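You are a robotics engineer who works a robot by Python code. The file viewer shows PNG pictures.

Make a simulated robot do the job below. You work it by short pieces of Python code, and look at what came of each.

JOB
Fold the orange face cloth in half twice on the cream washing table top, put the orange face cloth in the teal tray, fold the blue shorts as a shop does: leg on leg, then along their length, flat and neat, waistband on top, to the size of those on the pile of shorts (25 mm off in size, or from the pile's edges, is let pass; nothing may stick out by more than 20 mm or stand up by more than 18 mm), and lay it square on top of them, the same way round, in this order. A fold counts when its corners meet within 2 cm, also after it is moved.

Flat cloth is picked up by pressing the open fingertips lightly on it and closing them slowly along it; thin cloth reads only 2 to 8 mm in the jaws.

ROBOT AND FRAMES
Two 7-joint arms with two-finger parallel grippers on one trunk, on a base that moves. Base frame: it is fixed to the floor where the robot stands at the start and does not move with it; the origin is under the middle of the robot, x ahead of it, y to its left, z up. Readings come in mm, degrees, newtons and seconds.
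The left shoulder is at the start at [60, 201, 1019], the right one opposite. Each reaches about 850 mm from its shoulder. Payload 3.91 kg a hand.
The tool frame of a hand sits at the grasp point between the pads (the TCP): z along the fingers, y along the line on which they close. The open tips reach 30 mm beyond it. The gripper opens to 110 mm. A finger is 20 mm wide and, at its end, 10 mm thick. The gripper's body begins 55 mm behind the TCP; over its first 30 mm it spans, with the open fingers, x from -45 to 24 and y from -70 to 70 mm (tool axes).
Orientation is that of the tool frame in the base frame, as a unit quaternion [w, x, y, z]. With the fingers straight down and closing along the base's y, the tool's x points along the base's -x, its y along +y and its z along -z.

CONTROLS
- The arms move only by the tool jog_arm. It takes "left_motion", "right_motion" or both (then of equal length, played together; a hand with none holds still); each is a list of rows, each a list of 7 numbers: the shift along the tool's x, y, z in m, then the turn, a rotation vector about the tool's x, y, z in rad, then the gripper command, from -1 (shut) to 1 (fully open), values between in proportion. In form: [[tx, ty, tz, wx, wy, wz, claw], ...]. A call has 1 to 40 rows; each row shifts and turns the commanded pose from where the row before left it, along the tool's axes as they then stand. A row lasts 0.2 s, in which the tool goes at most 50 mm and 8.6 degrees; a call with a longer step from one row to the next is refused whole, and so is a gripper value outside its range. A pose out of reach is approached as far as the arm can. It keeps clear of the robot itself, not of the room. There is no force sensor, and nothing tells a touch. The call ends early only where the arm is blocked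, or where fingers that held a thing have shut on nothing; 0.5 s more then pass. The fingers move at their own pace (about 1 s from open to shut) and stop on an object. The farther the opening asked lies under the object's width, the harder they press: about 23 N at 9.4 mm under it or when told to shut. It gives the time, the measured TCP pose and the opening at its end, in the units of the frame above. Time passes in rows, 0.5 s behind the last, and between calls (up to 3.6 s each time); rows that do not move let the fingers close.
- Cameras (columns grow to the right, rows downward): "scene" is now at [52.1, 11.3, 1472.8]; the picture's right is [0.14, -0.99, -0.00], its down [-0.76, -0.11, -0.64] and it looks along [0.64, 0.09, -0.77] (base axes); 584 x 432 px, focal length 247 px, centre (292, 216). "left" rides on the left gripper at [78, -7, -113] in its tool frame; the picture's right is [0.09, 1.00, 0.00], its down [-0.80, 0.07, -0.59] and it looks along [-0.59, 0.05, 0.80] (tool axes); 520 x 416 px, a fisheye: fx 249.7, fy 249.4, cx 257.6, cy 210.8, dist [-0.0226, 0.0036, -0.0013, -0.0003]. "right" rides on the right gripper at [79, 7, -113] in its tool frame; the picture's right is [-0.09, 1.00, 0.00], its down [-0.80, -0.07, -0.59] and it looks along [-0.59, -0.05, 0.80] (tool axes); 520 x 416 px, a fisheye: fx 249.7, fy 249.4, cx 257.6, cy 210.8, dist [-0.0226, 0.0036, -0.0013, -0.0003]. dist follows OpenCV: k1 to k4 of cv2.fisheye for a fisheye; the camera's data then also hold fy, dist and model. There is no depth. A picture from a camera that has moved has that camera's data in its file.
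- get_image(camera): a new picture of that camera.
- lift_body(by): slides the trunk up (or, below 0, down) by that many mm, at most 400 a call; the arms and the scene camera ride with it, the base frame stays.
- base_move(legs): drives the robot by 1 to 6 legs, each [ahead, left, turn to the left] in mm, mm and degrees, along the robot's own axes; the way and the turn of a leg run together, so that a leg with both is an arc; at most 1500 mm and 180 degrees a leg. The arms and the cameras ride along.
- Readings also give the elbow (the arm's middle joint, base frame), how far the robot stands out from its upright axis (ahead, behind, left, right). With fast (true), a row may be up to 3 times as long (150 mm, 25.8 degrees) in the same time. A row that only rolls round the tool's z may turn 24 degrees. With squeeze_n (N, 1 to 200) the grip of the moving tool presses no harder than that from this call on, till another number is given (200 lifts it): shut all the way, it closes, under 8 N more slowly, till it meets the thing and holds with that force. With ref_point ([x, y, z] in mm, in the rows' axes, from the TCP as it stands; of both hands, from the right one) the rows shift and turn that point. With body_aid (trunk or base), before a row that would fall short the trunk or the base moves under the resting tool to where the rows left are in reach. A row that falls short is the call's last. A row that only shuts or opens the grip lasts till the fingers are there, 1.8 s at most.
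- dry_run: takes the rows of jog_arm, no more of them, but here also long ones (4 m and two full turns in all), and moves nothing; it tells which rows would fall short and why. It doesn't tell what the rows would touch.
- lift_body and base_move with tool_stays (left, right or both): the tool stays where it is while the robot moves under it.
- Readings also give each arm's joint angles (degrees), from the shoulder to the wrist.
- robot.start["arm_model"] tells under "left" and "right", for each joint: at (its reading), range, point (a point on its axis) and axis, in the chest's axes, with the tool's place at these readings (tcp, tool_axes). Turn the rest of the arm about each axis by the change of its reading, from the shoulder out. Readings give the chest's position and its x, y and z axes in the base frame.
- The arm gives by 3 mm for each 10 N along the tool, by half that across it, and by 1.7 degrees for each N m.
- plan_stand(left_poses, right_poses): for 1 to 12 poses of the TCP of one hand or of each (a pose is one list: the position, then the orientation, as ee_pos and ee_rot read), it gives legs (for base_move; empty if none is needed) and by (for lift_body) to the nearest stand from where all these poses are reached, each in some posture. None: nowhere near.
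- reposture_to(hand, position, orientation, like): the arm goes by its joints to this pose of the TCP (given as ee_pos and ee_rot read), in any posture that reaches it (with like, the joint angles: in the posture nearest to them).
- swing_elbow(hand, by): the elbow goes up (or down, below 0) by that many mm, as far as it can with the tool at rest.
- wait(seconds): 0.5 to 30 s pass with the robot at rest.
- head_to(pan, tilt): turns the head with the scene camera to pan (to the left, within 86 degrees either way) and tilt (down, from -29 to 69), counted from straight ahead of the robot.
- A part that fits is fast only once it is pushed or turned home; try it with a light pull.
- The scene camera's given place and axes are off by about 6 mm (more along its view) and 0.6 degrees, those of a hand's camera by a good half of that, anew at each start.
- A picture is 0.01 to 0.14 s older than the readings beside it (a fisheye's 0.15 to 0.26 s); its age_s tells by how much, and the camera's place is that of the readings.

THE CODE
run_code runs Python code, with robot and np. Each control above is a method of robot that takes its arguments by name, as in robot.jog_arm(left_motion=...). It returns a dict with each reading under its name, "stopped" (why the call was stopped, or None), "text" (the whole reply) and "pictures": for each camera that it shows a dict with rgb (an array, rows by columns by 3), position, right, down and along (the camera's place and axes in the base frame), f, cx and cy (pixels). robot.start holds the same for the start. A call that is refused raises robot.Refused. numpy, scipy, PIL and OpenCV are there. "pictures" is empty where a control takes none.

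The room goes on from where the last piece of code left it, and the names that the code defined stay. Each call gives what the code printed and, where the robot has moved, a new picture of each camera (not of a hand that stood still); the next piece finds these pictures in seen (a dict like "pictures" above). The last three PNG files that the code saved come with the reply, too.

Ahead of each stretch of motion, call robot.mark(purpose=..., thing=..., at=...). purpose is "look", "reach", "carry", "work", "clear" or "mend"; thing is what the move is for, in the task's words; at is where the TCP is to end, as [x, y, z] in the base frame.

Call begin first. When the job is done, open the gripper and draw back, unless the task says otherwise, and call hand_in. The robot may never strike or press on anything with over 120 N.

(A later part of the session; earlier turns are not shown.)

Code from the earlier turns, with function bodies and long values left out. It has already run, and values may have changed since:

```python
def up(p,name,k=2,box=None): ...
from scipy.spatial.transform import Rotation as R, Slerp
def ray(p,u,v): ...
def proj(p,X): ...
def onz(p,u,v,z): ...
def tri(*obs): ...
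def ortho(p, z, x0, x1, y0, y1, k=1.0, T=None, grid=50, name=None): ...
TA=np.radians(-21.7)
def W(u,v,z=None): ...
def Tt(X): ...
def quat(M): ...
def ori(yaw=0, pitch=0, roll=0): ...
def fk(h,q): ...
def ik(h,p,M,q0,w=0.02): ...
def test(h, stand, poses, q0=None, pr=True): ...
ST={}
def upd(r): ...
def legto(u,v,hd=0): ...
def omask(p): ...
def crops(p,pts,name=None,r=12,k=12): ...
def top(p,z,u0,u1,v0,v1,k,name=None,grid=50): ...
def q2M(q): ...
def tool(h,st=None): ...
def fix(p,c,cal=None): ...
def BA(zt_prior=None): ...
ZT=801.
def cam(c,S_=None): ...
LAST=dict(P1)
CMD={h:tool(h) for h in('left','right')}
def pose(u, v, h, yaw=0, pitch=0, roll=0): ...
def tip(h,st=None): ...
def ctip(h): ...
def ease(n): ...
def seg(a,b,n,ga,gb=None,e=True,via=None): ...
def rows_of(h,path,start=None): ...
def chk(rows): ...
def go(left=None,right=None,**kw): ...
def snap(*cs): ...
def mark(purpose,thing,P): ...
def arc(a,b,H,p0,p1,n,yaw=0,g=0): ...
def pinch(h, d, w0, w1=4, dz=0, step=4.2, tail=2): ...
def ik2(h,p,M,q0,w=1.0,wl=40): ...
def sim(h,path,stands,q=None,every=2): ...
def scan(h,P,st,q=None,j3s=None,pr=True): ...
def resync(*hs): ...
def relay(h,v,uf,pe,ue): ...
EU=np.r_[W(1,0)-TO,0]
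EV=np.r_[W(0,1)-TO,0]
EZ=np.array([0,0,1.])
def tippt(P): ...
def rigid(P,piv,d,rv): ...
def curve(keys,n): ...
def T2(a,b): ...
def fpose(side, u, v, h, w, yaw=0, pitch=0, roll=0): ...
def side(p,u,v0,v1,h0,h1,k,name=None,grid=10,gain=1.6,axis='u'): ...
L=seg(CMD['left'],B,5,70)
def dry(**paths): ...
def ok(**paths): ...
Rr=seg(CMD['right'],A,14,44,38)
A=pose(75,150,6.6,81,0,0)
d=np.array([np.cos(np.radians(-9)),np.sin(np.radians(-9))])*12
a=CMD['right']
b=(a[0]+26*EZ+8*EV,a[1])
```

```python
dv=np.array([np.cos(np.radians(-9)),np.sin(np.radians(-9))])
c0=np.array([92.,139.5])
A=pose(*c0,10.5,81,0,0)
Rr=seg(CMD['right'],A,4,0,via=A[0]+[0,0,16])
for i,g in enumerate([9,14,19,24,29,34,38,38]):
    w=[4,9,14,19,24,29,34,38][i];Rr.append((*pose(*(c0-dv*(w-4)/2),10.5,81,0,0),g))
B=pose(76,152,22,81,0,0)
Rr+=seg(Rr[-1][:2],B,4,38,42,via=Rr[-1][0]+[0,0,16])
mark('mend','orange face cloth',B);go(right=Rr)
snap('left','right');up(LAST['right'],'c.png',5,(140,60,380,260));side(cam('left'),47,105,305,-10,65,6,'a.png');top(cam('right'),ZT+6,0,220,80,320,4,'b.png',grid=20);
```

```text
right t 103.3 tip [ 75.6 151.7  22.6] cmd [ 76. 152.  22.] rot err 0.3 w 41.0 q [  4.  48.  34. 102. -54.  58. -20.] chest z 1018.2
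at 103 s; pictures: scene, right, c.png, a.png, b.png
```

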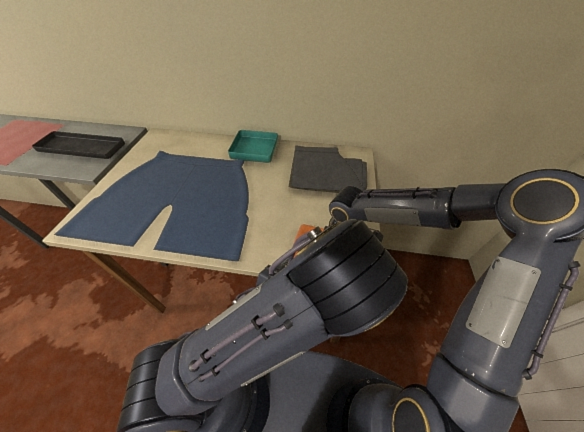

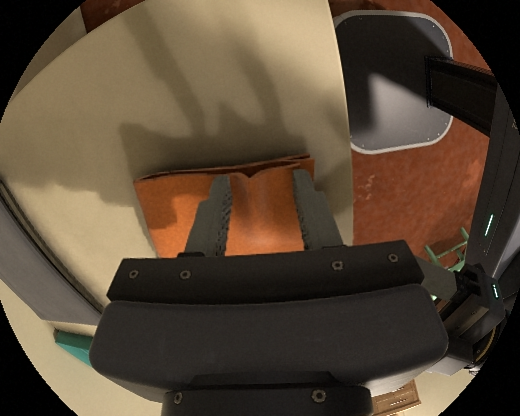

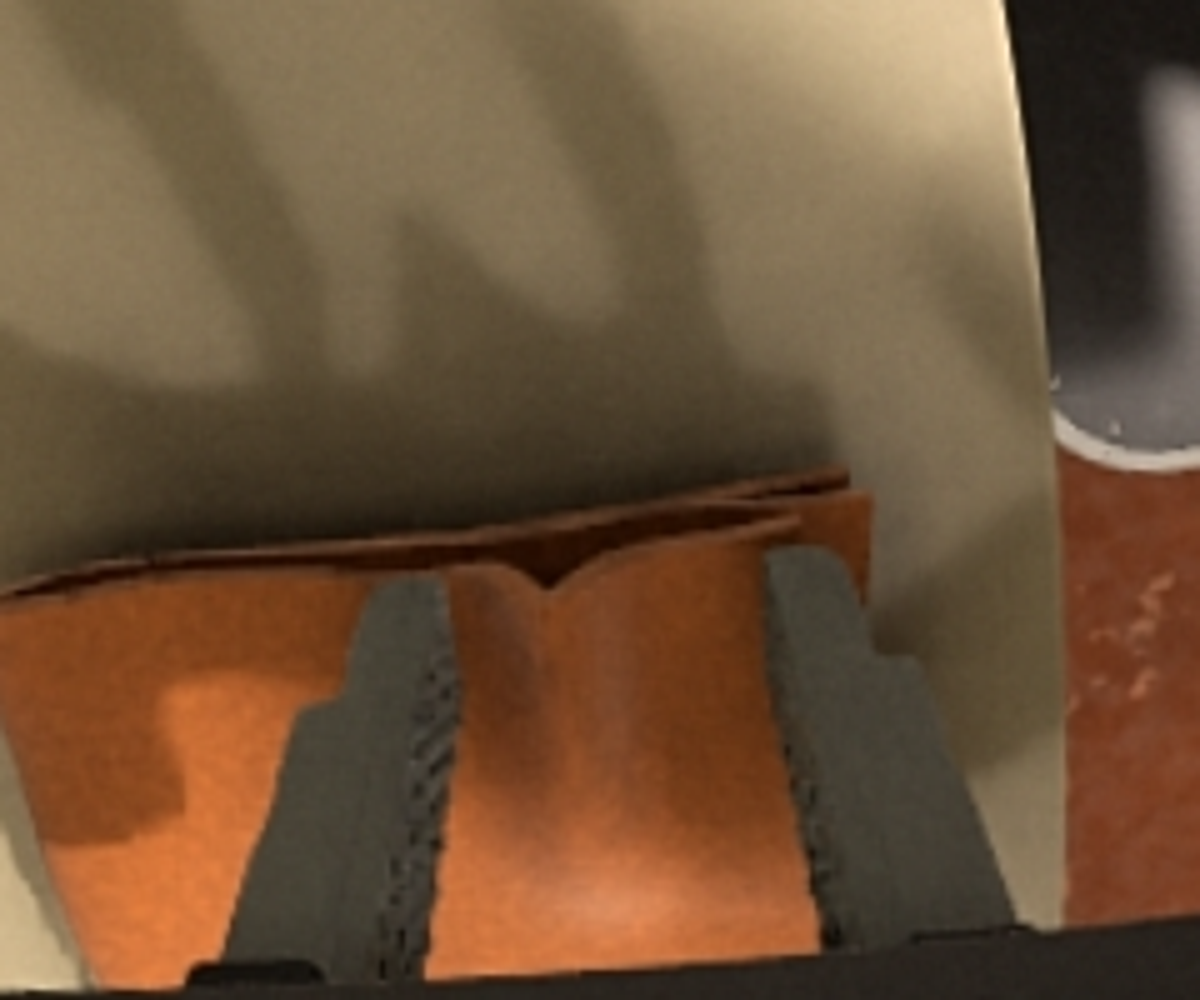

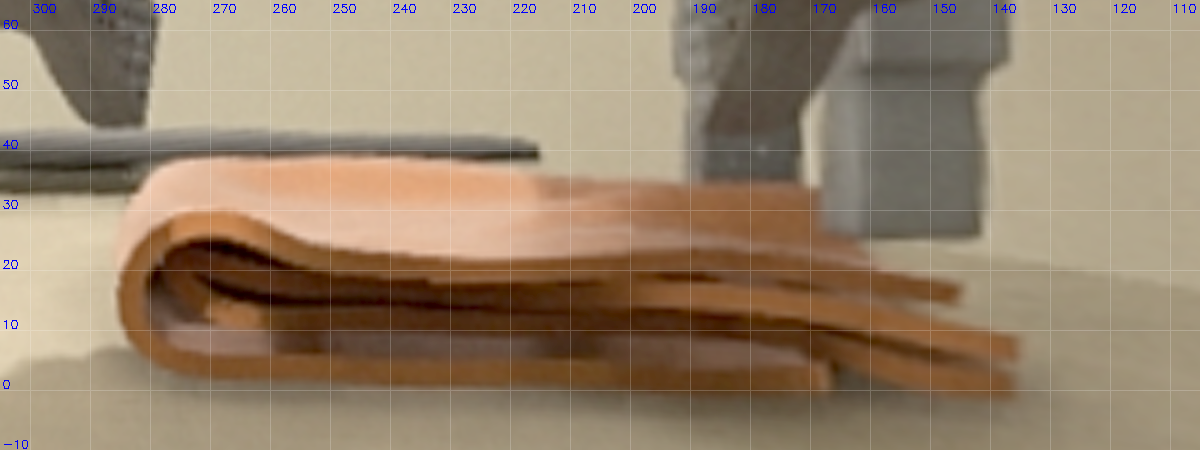

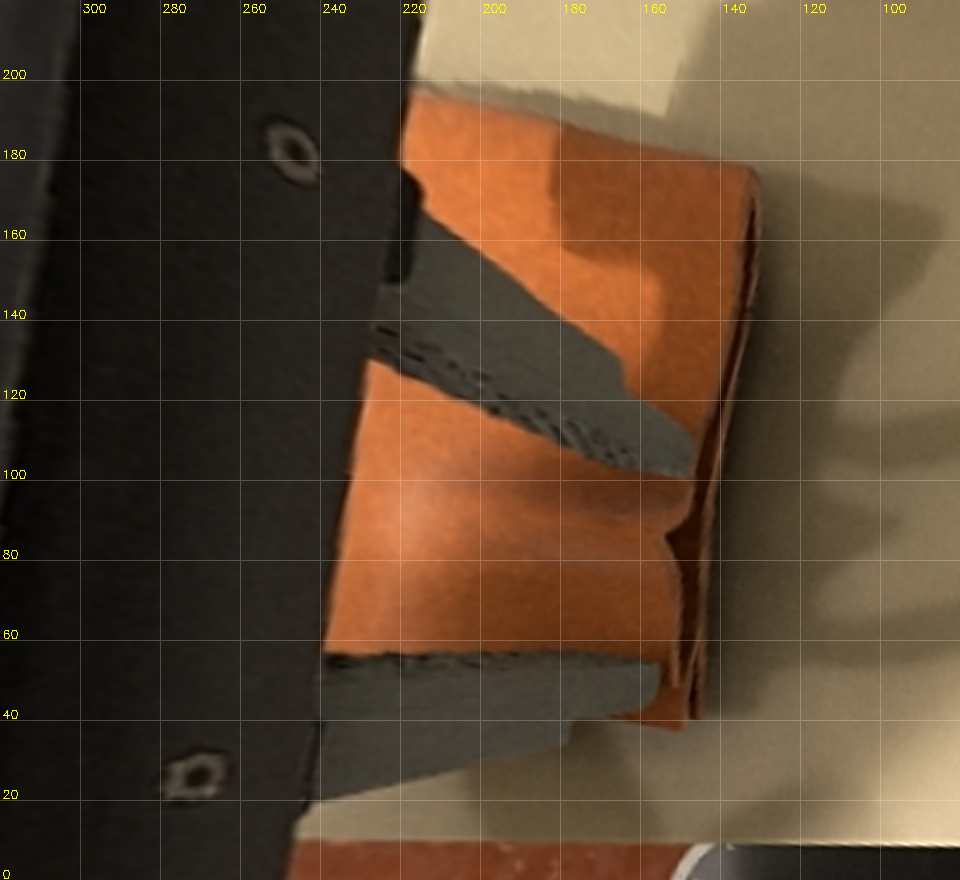

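```python
A=pose(72,151,5.5,80,0,0)
go(right=seg(CMD['right'],A,4,41))
d=np.array([np.cos(np.radians(-10)),np.sin(np.radians(-10))])*12
go(right=pinch('right',d,41,14,dz=0,tail=3))
snap('left','right');up(LAST['right'],'c.png',5,(140,60,380,260));side(cam('left'),47,105,305,-10,65,6,'a.png');
```

```text
right t 104.4 tip [ 73.3 151.4   9.4] cmd [ 72.  151.    5.5] rot err 0.4 w 41.0 q [  3.  50.  32. 103. -55.  56. -18.] chest z 1018.3
right t 107.4 tip [ 83.1 149.3   8.9] cmd [ 83.8 148.9   5.5] rot err 0.3 w 11.0 q [  4.  50.  32. 101. -54.  57. -20.] chest z 1018.2
at 108 s; pictures: scene, right, c.png, a.png
```

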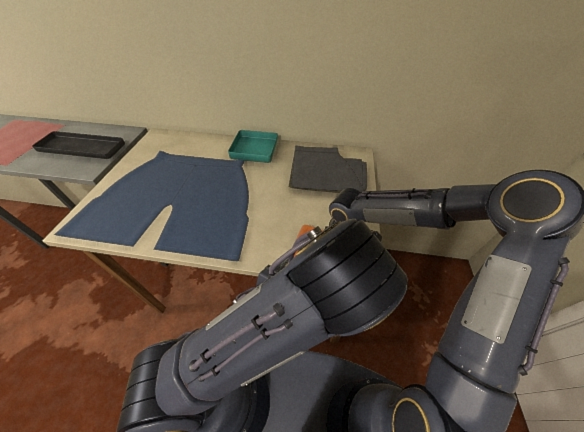

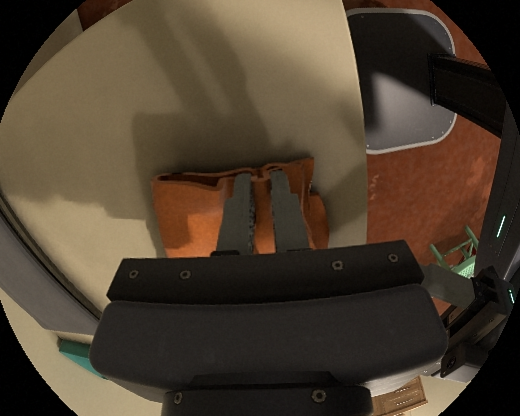

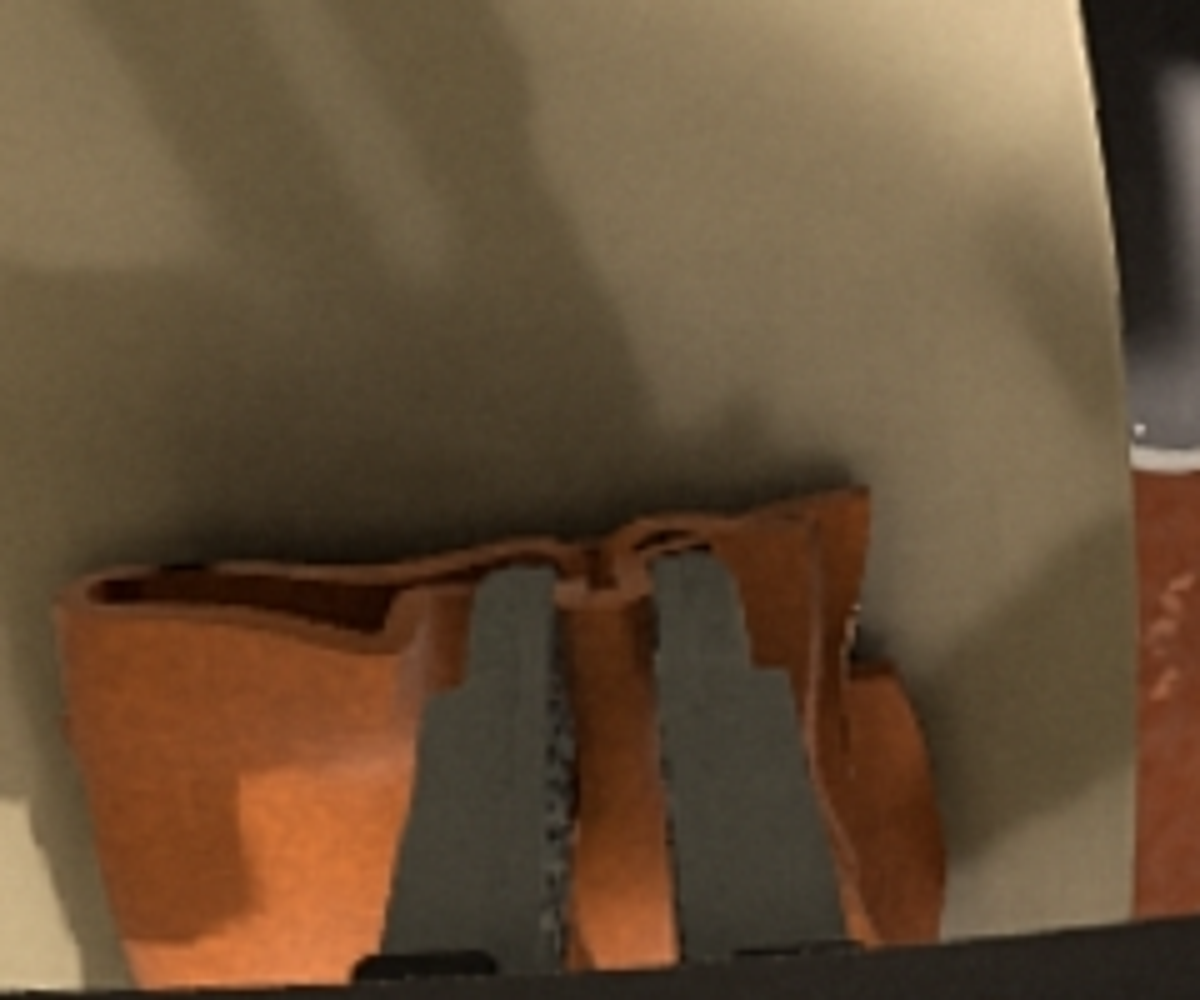

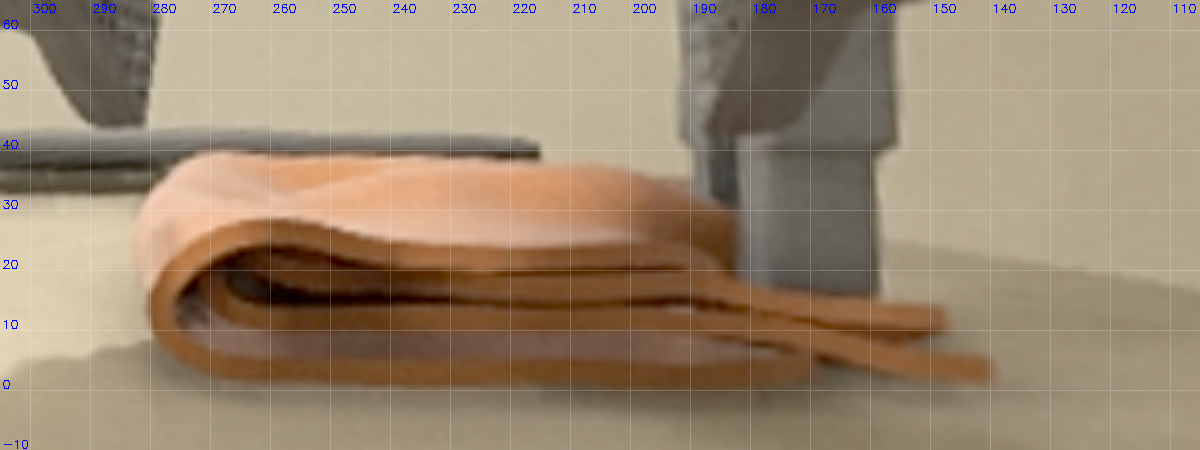

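```python
a=CMD['right'];b=(a[0]+50*EZ+30*EV+4*EU,a[1])
mark('mend','orange face cloth',b)
go(right=seg(a,b,6,0,via=a[0]+35*EZ+6*EV))
snap('left','right');up(LAST['right'],'c.png',5,(140,40,380,240));side(cam('left'),45,105,305,-10,85,6,'a.png');top(cam('right'),ZT+3,0,220,80,320,4,'b.png',grid=20);
```

```text
right t 109.2 tip [ 87.2 178.4  56.1] cmd [ 87.8 178.9  55.5] rot err 0.3 w 10.8 q [ -0.  49.  36.  96. -50.  64. -20.] chest z 1018.0
at 109 s; pictures: scene, right, c.png, a.png, b.png
```

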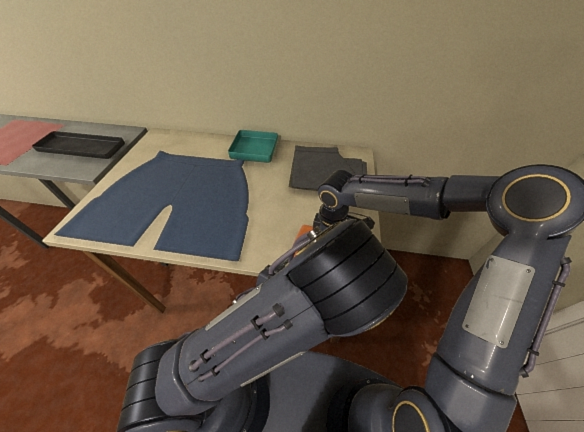

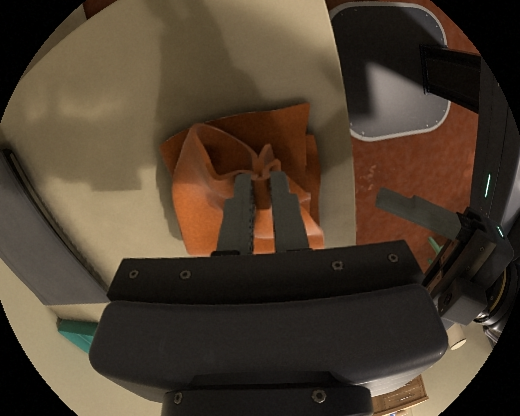

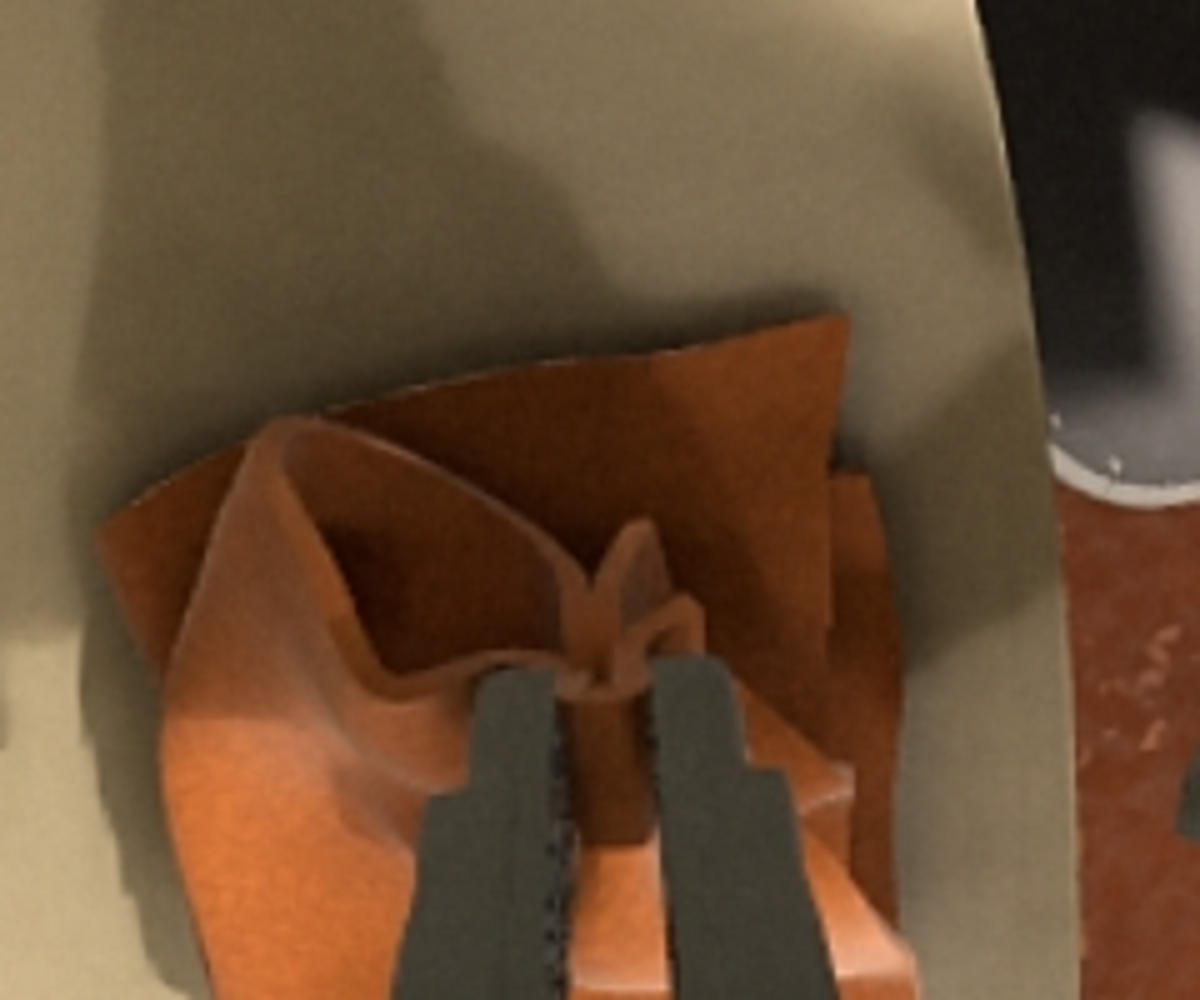

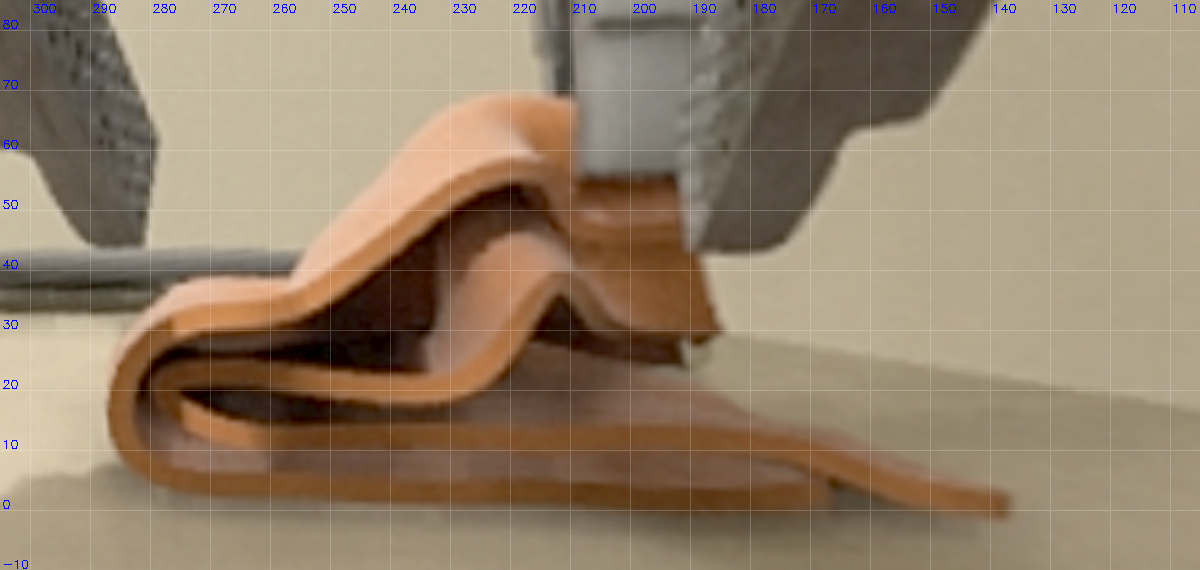

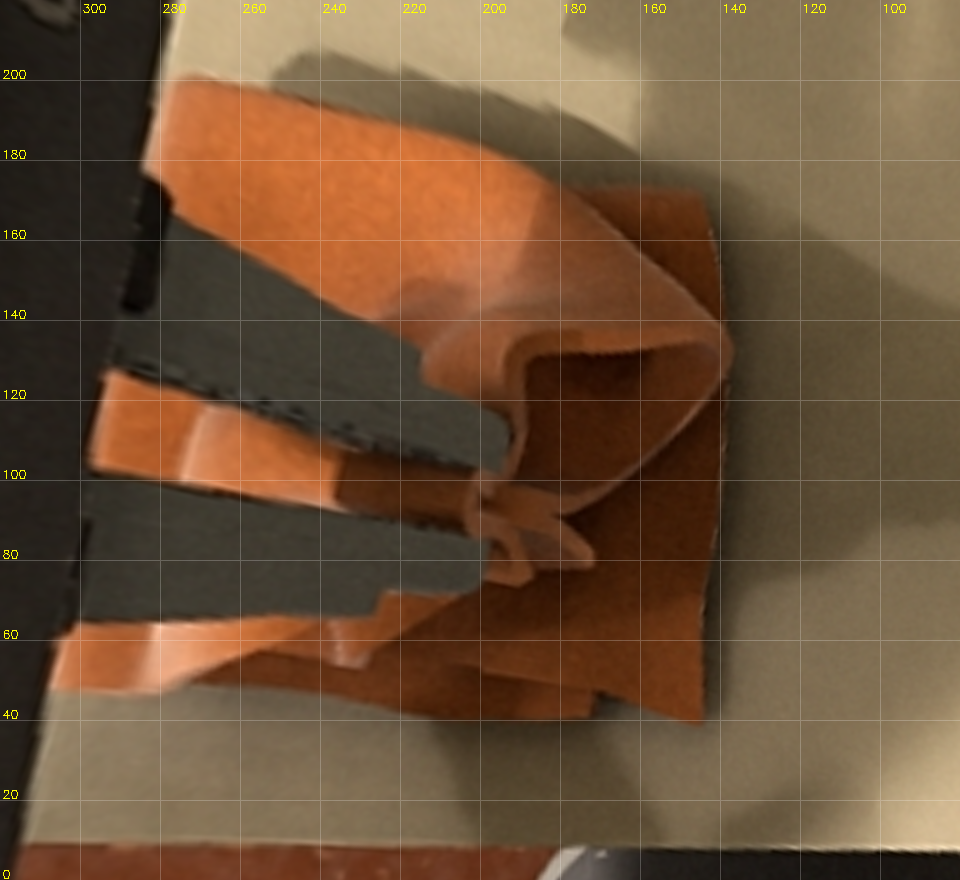

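```python
def ori2(yaw,pitch,tilt):
    return R.from_euler('z',TA+np.radians(yaw)).as_matrix()@R.from_euler('x',np.radians(tilt)).as_matrix()@R.from_euler('y',-np.radians(pitch)).as_matrix()@np.diag([-1.,1,-1])
def cpose(u,v,h,M,pt): return W(u,v,ZT+h)-M@np.array(pt,float),M
def cont(u,v,h,w,tilt): return cpose(u,v,h,ori2(-15,52,tilt),[9.5,-w/2-6.5,30])
A0=cont(46,150,14,6,17);A=cont(46,150,.3,6,17);B=cont(49,167,.3,6,17)
L=seg(CMD['left'],A0,7,70,6)+seg(A0,A,3,6)+seg(A,B,6,6)
if ok(left=L):
    mark('mend','orange face cloth',B);go(left=L)
    snap('left','right');up(LAST['right'],'c.png',5,(140,40,380,240));side(cam('left'),45,105,305,-10,85,6,'a.png');top(cam('right'),ZT+3,0,220,80,320,4,'b.png',grid=20);
```

```text
every row is in reach
left t 113.0 tip [ 56.  170.4   4.5] cmd [ 56.4 172.1   3.1] rot err 0.3 w 6.5 q [-88.  75. -41. 125.  44. -24.   1.] chest z 1017.8
at 113 s; pictures: scene, left, c.png, a.png, b.png
```

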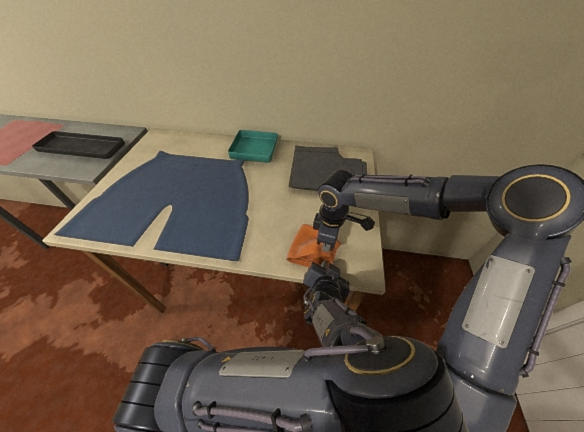

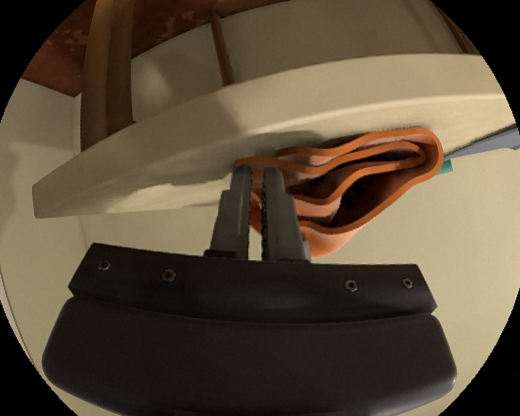

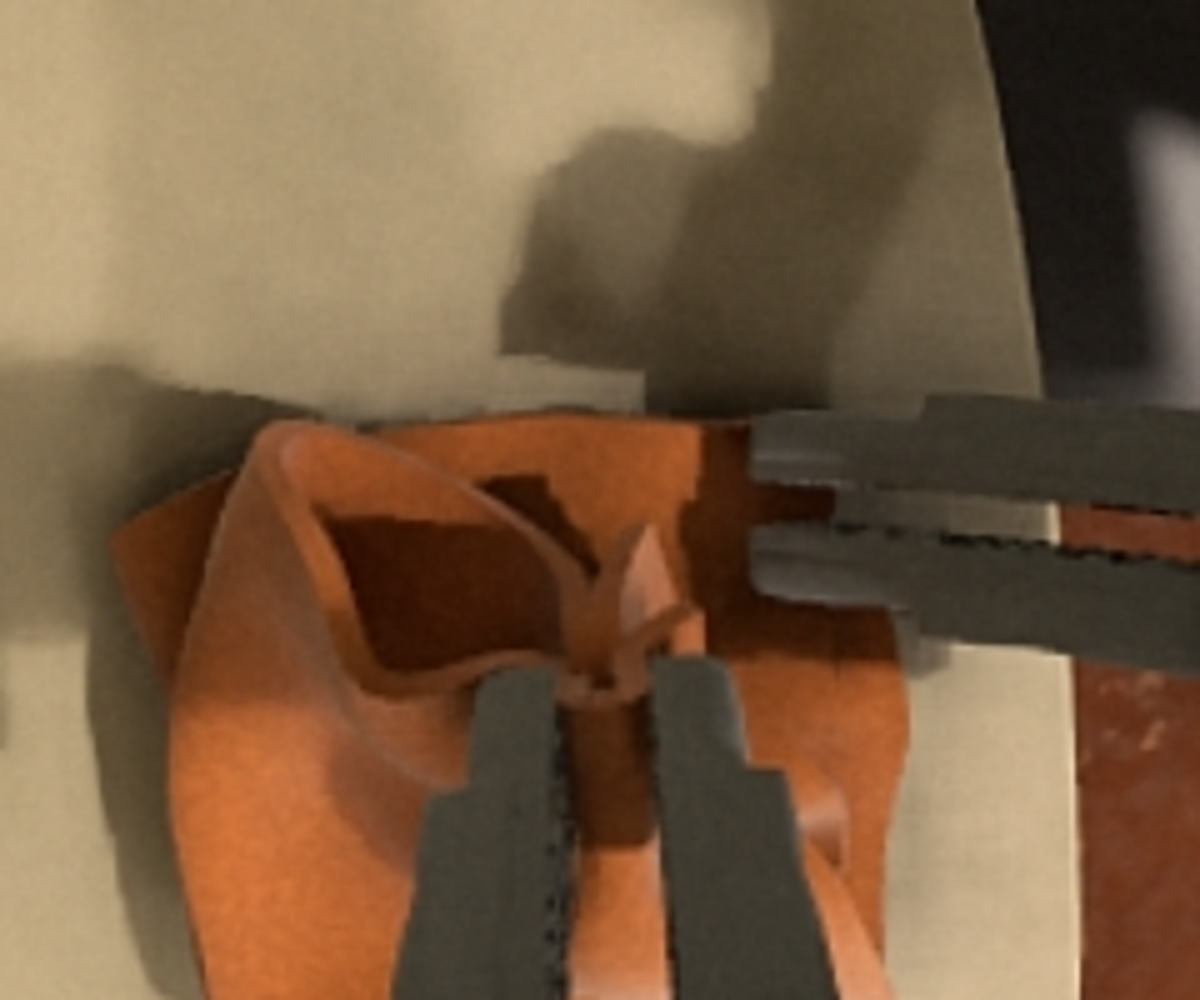

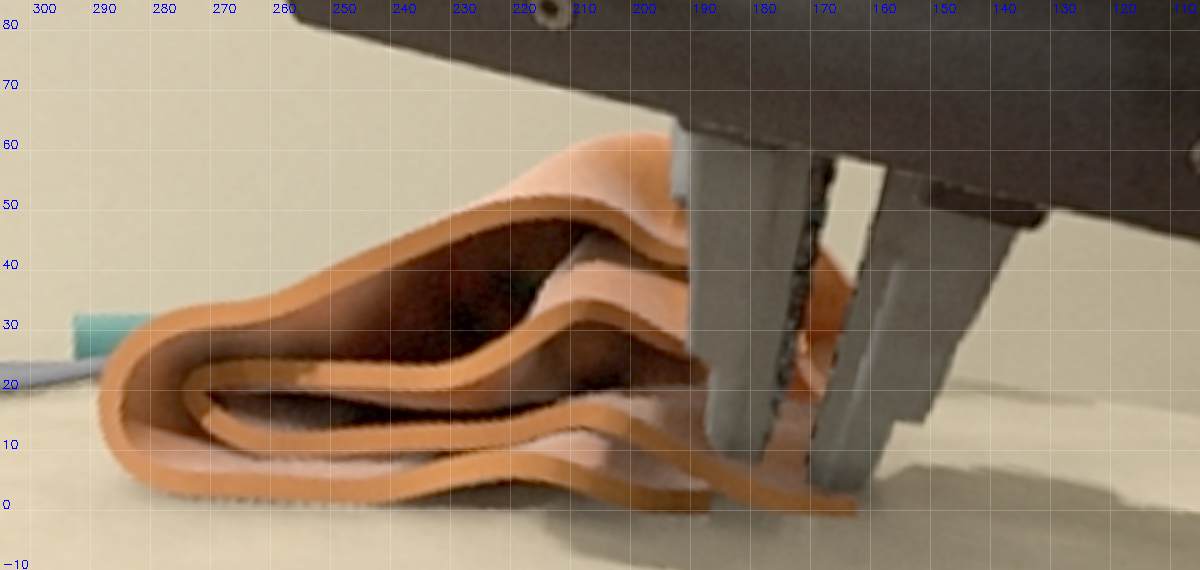

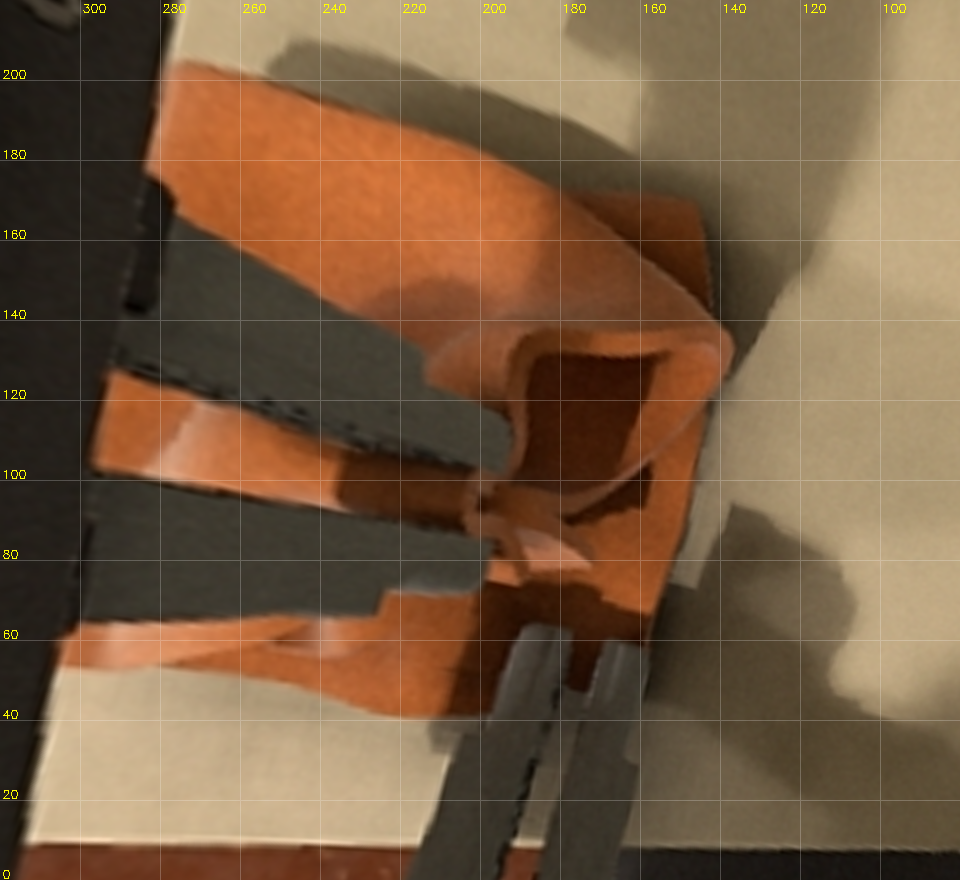

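```python
def cont2(w,yaw,tilt,h=.3,u=49,v=167): return cpose(u,v,h,ori2(yaw,52,tilt),[9.5,-w/2-6.5,30])
L=[(*cont2(w,y,t),g) for w,y,t,g in [(6,-12,17,6),(6,-9,17,6),(6,-6,17,10),(10,-3,17,15),(15,0,16,20),(20,3,14,20),(20,4,10,20),(20,4,5,20),(20,4,0,20)]]
print(ST['left_elbow'],ST['right_elbow'])
if ok(left=L):
    go(left=L)
    snap('left','right');up(LAST['right'],'c.png',5,(140,40,380,240));side(cam('left'),45,105,305,-10,85,6,'a.png');top(cam('right'),ZT+3,0,220,80,320,4,'b.png',grid=20);
```

```text
[249.0, 173.0, 1214.0] [403.0, -106.0, 1228.0]
every row is in reach
left t 116.2 tip [ 53.8 182.9   3.4] cmd [ 53.7 183.9   0.3] rot err 0.9 w 19.5 q [-84.  70. -35. 124.  65. -26.   2.] chest z 1018.2
at 116 s; pictures: scene, left, c.png, a.png, b.png
```

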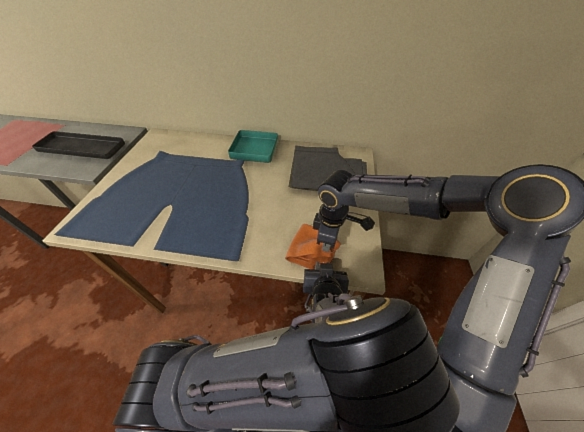

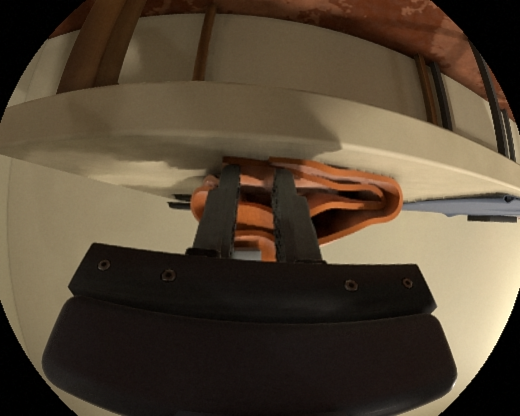

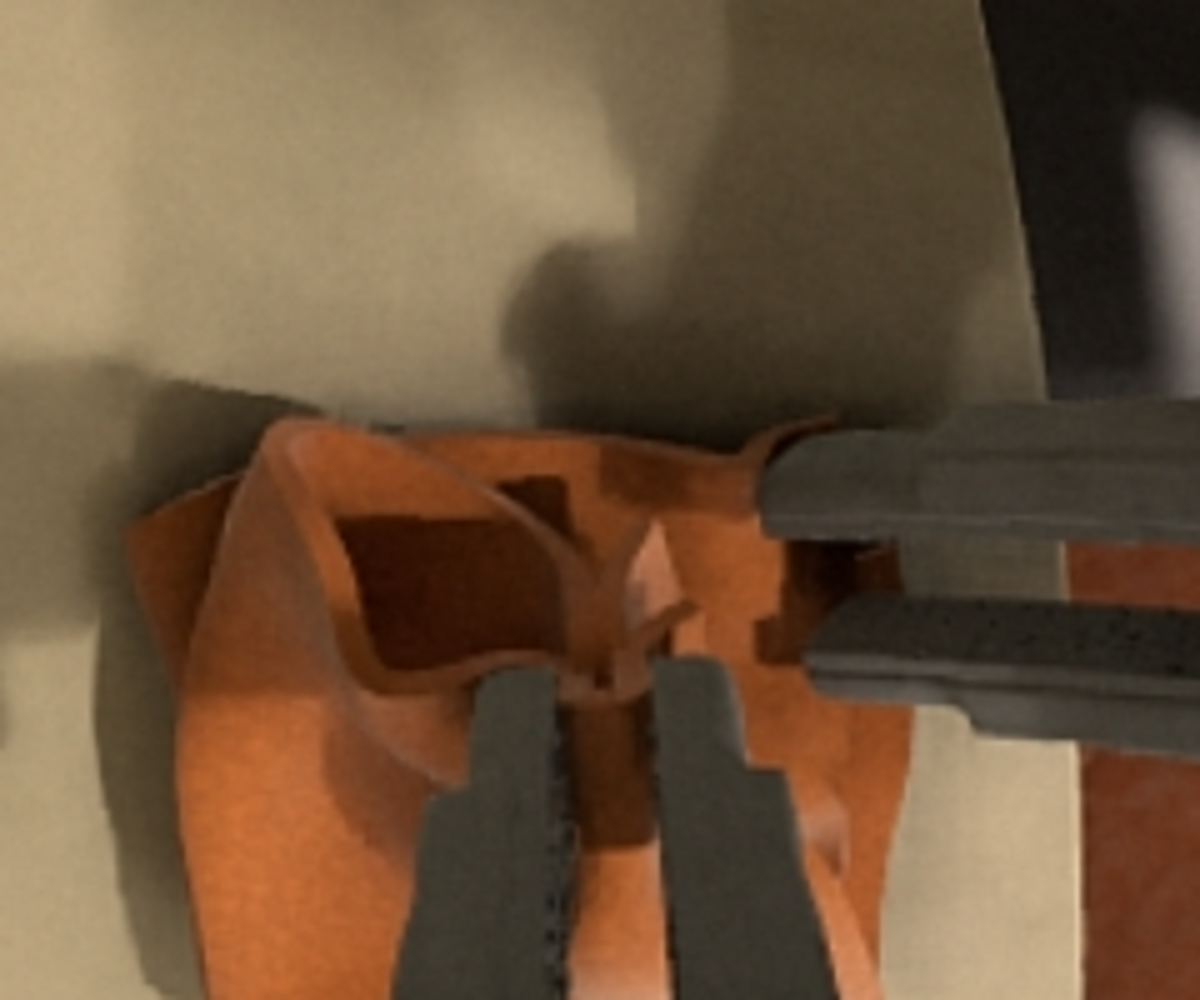

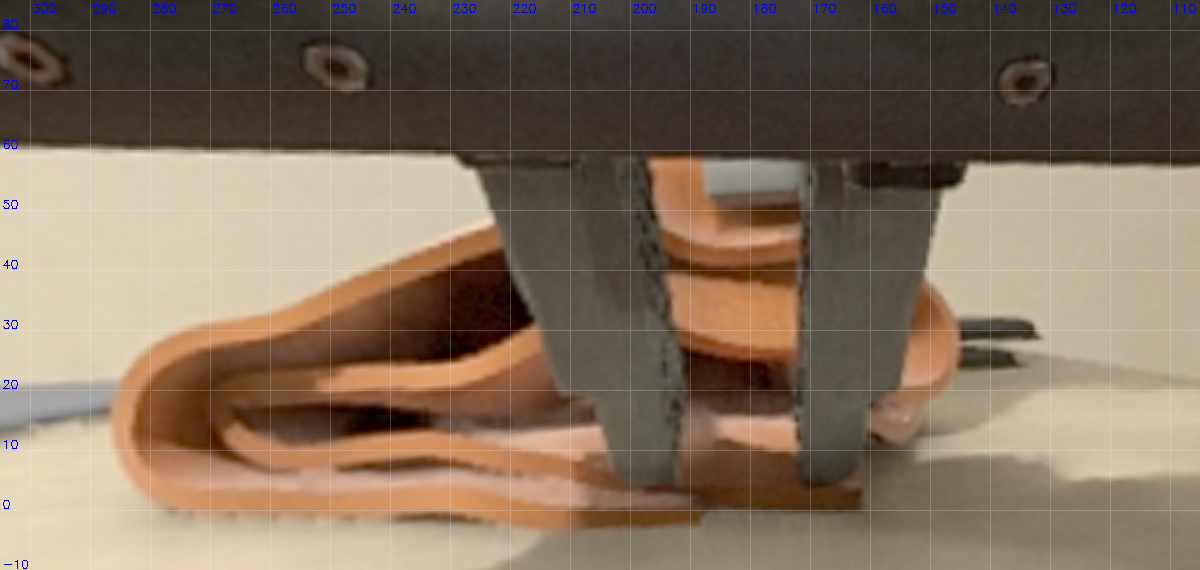

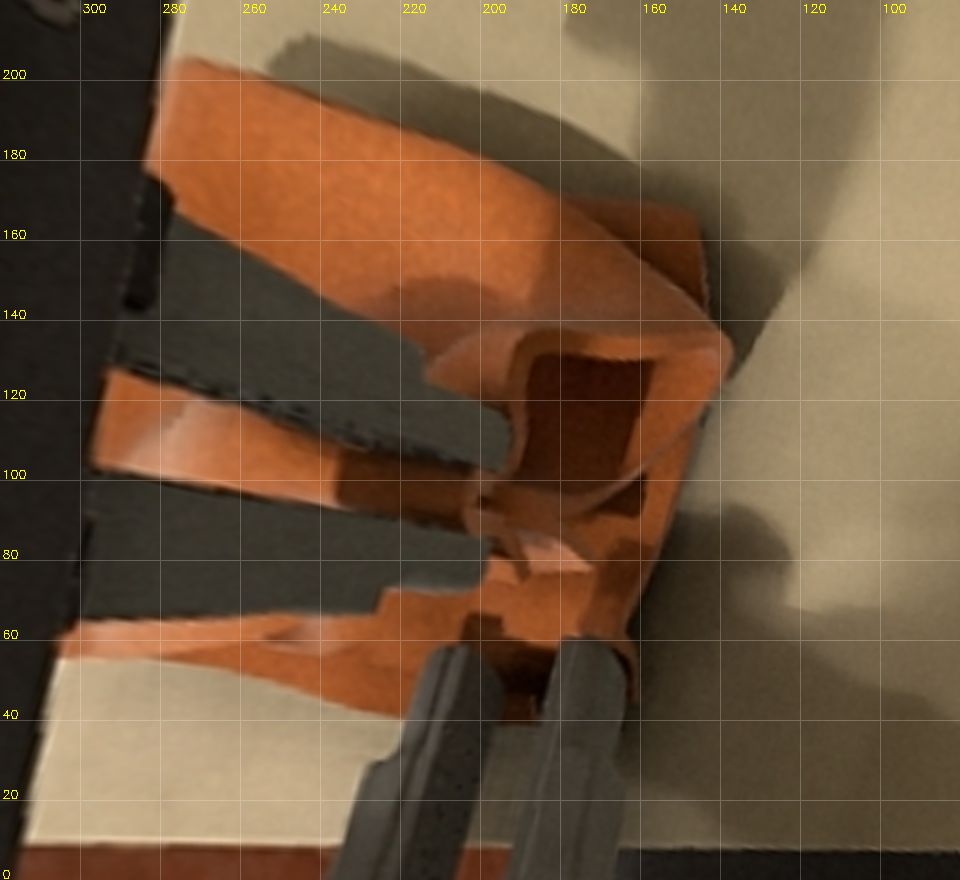

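```python
L=[(*cont2(w,4,-1,h=.5),g) for w,g in [(20,16),(16,12),(12,8),(8,4),(4,4),(4,4)]]
go(left=L)
snap('left','right');up(LAST['right'],'c.png',5,(140,40,380,240));side(cam('left'),45,105,305,-10,85,6,'a.png');
```

```text
left t 117.5 tip [ 54.2 177.7   3.5] cmd [ 54.2 176.    0.4] rot err 0.9 w 8.5 q [-84.  70. -35. 123.  66. -26.   1.] chest z 1018.1
at 118 s; pictures: scene, left, c.png, a.png
```

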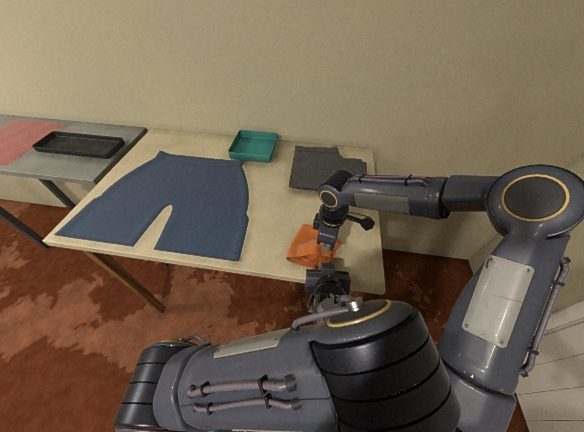

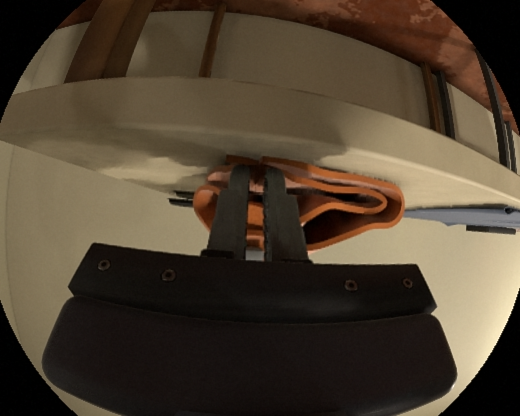

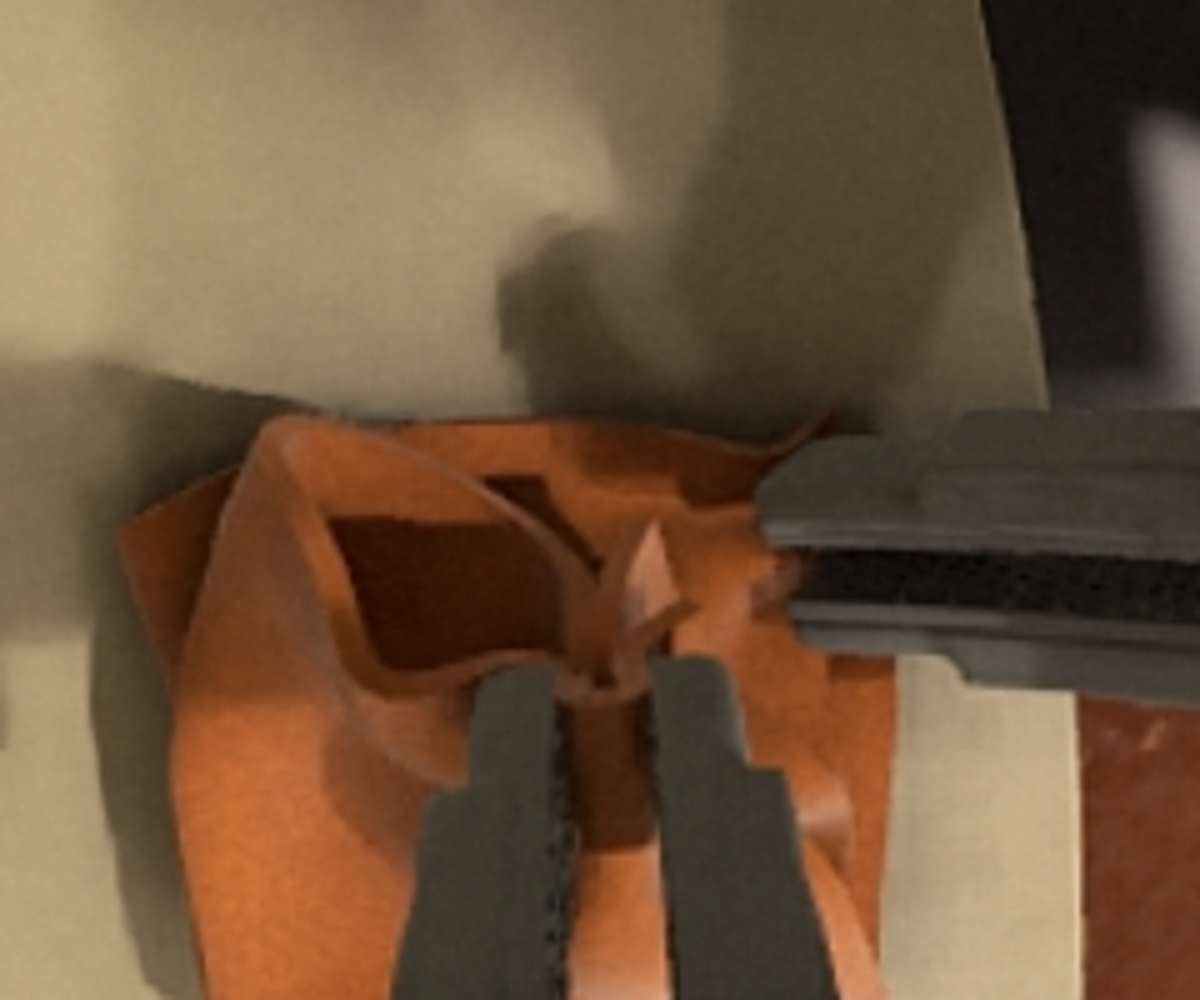

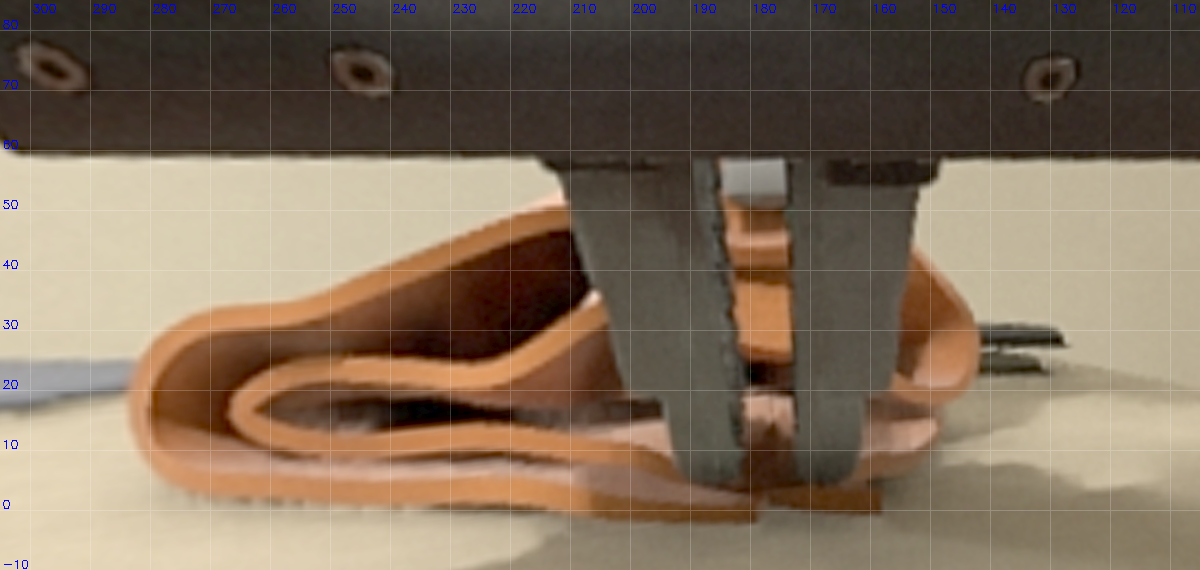

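```python
a=CMD['left'];B=cpose(41,184,9,ori2(-6,52,14),[9.5,-2-6.5,30])
L=[(a[0]+2*EZ,a[1],12),(a[0]+6*EZ-3*EU,a[1],14),(a[0]+9*EZ-8*EU,a[1],14)]
L+=seg(L[-1][:2],B,4,14,4)
if ok(left=L):
    mark('mend','orange face cloth',B);go(left=L)
    snap('left','right');side(cam('left'),42,105,305,-10,85,6,'a.png');top(cam('right'),ZT+3,0,220,80,320,4,'b.png',grid=20);
```

```text
every row is in reach
left t 119.5 tip [ 46.8 189.5  10.2] cmd [ 47.5 189.8  11.1] rot err 0.2 w 4.0 q [-88.  72. -39. 126.  63. -23. -11.] chest z 1018.0
at 120 s; pictures: scene, left, a.png, b.png
```

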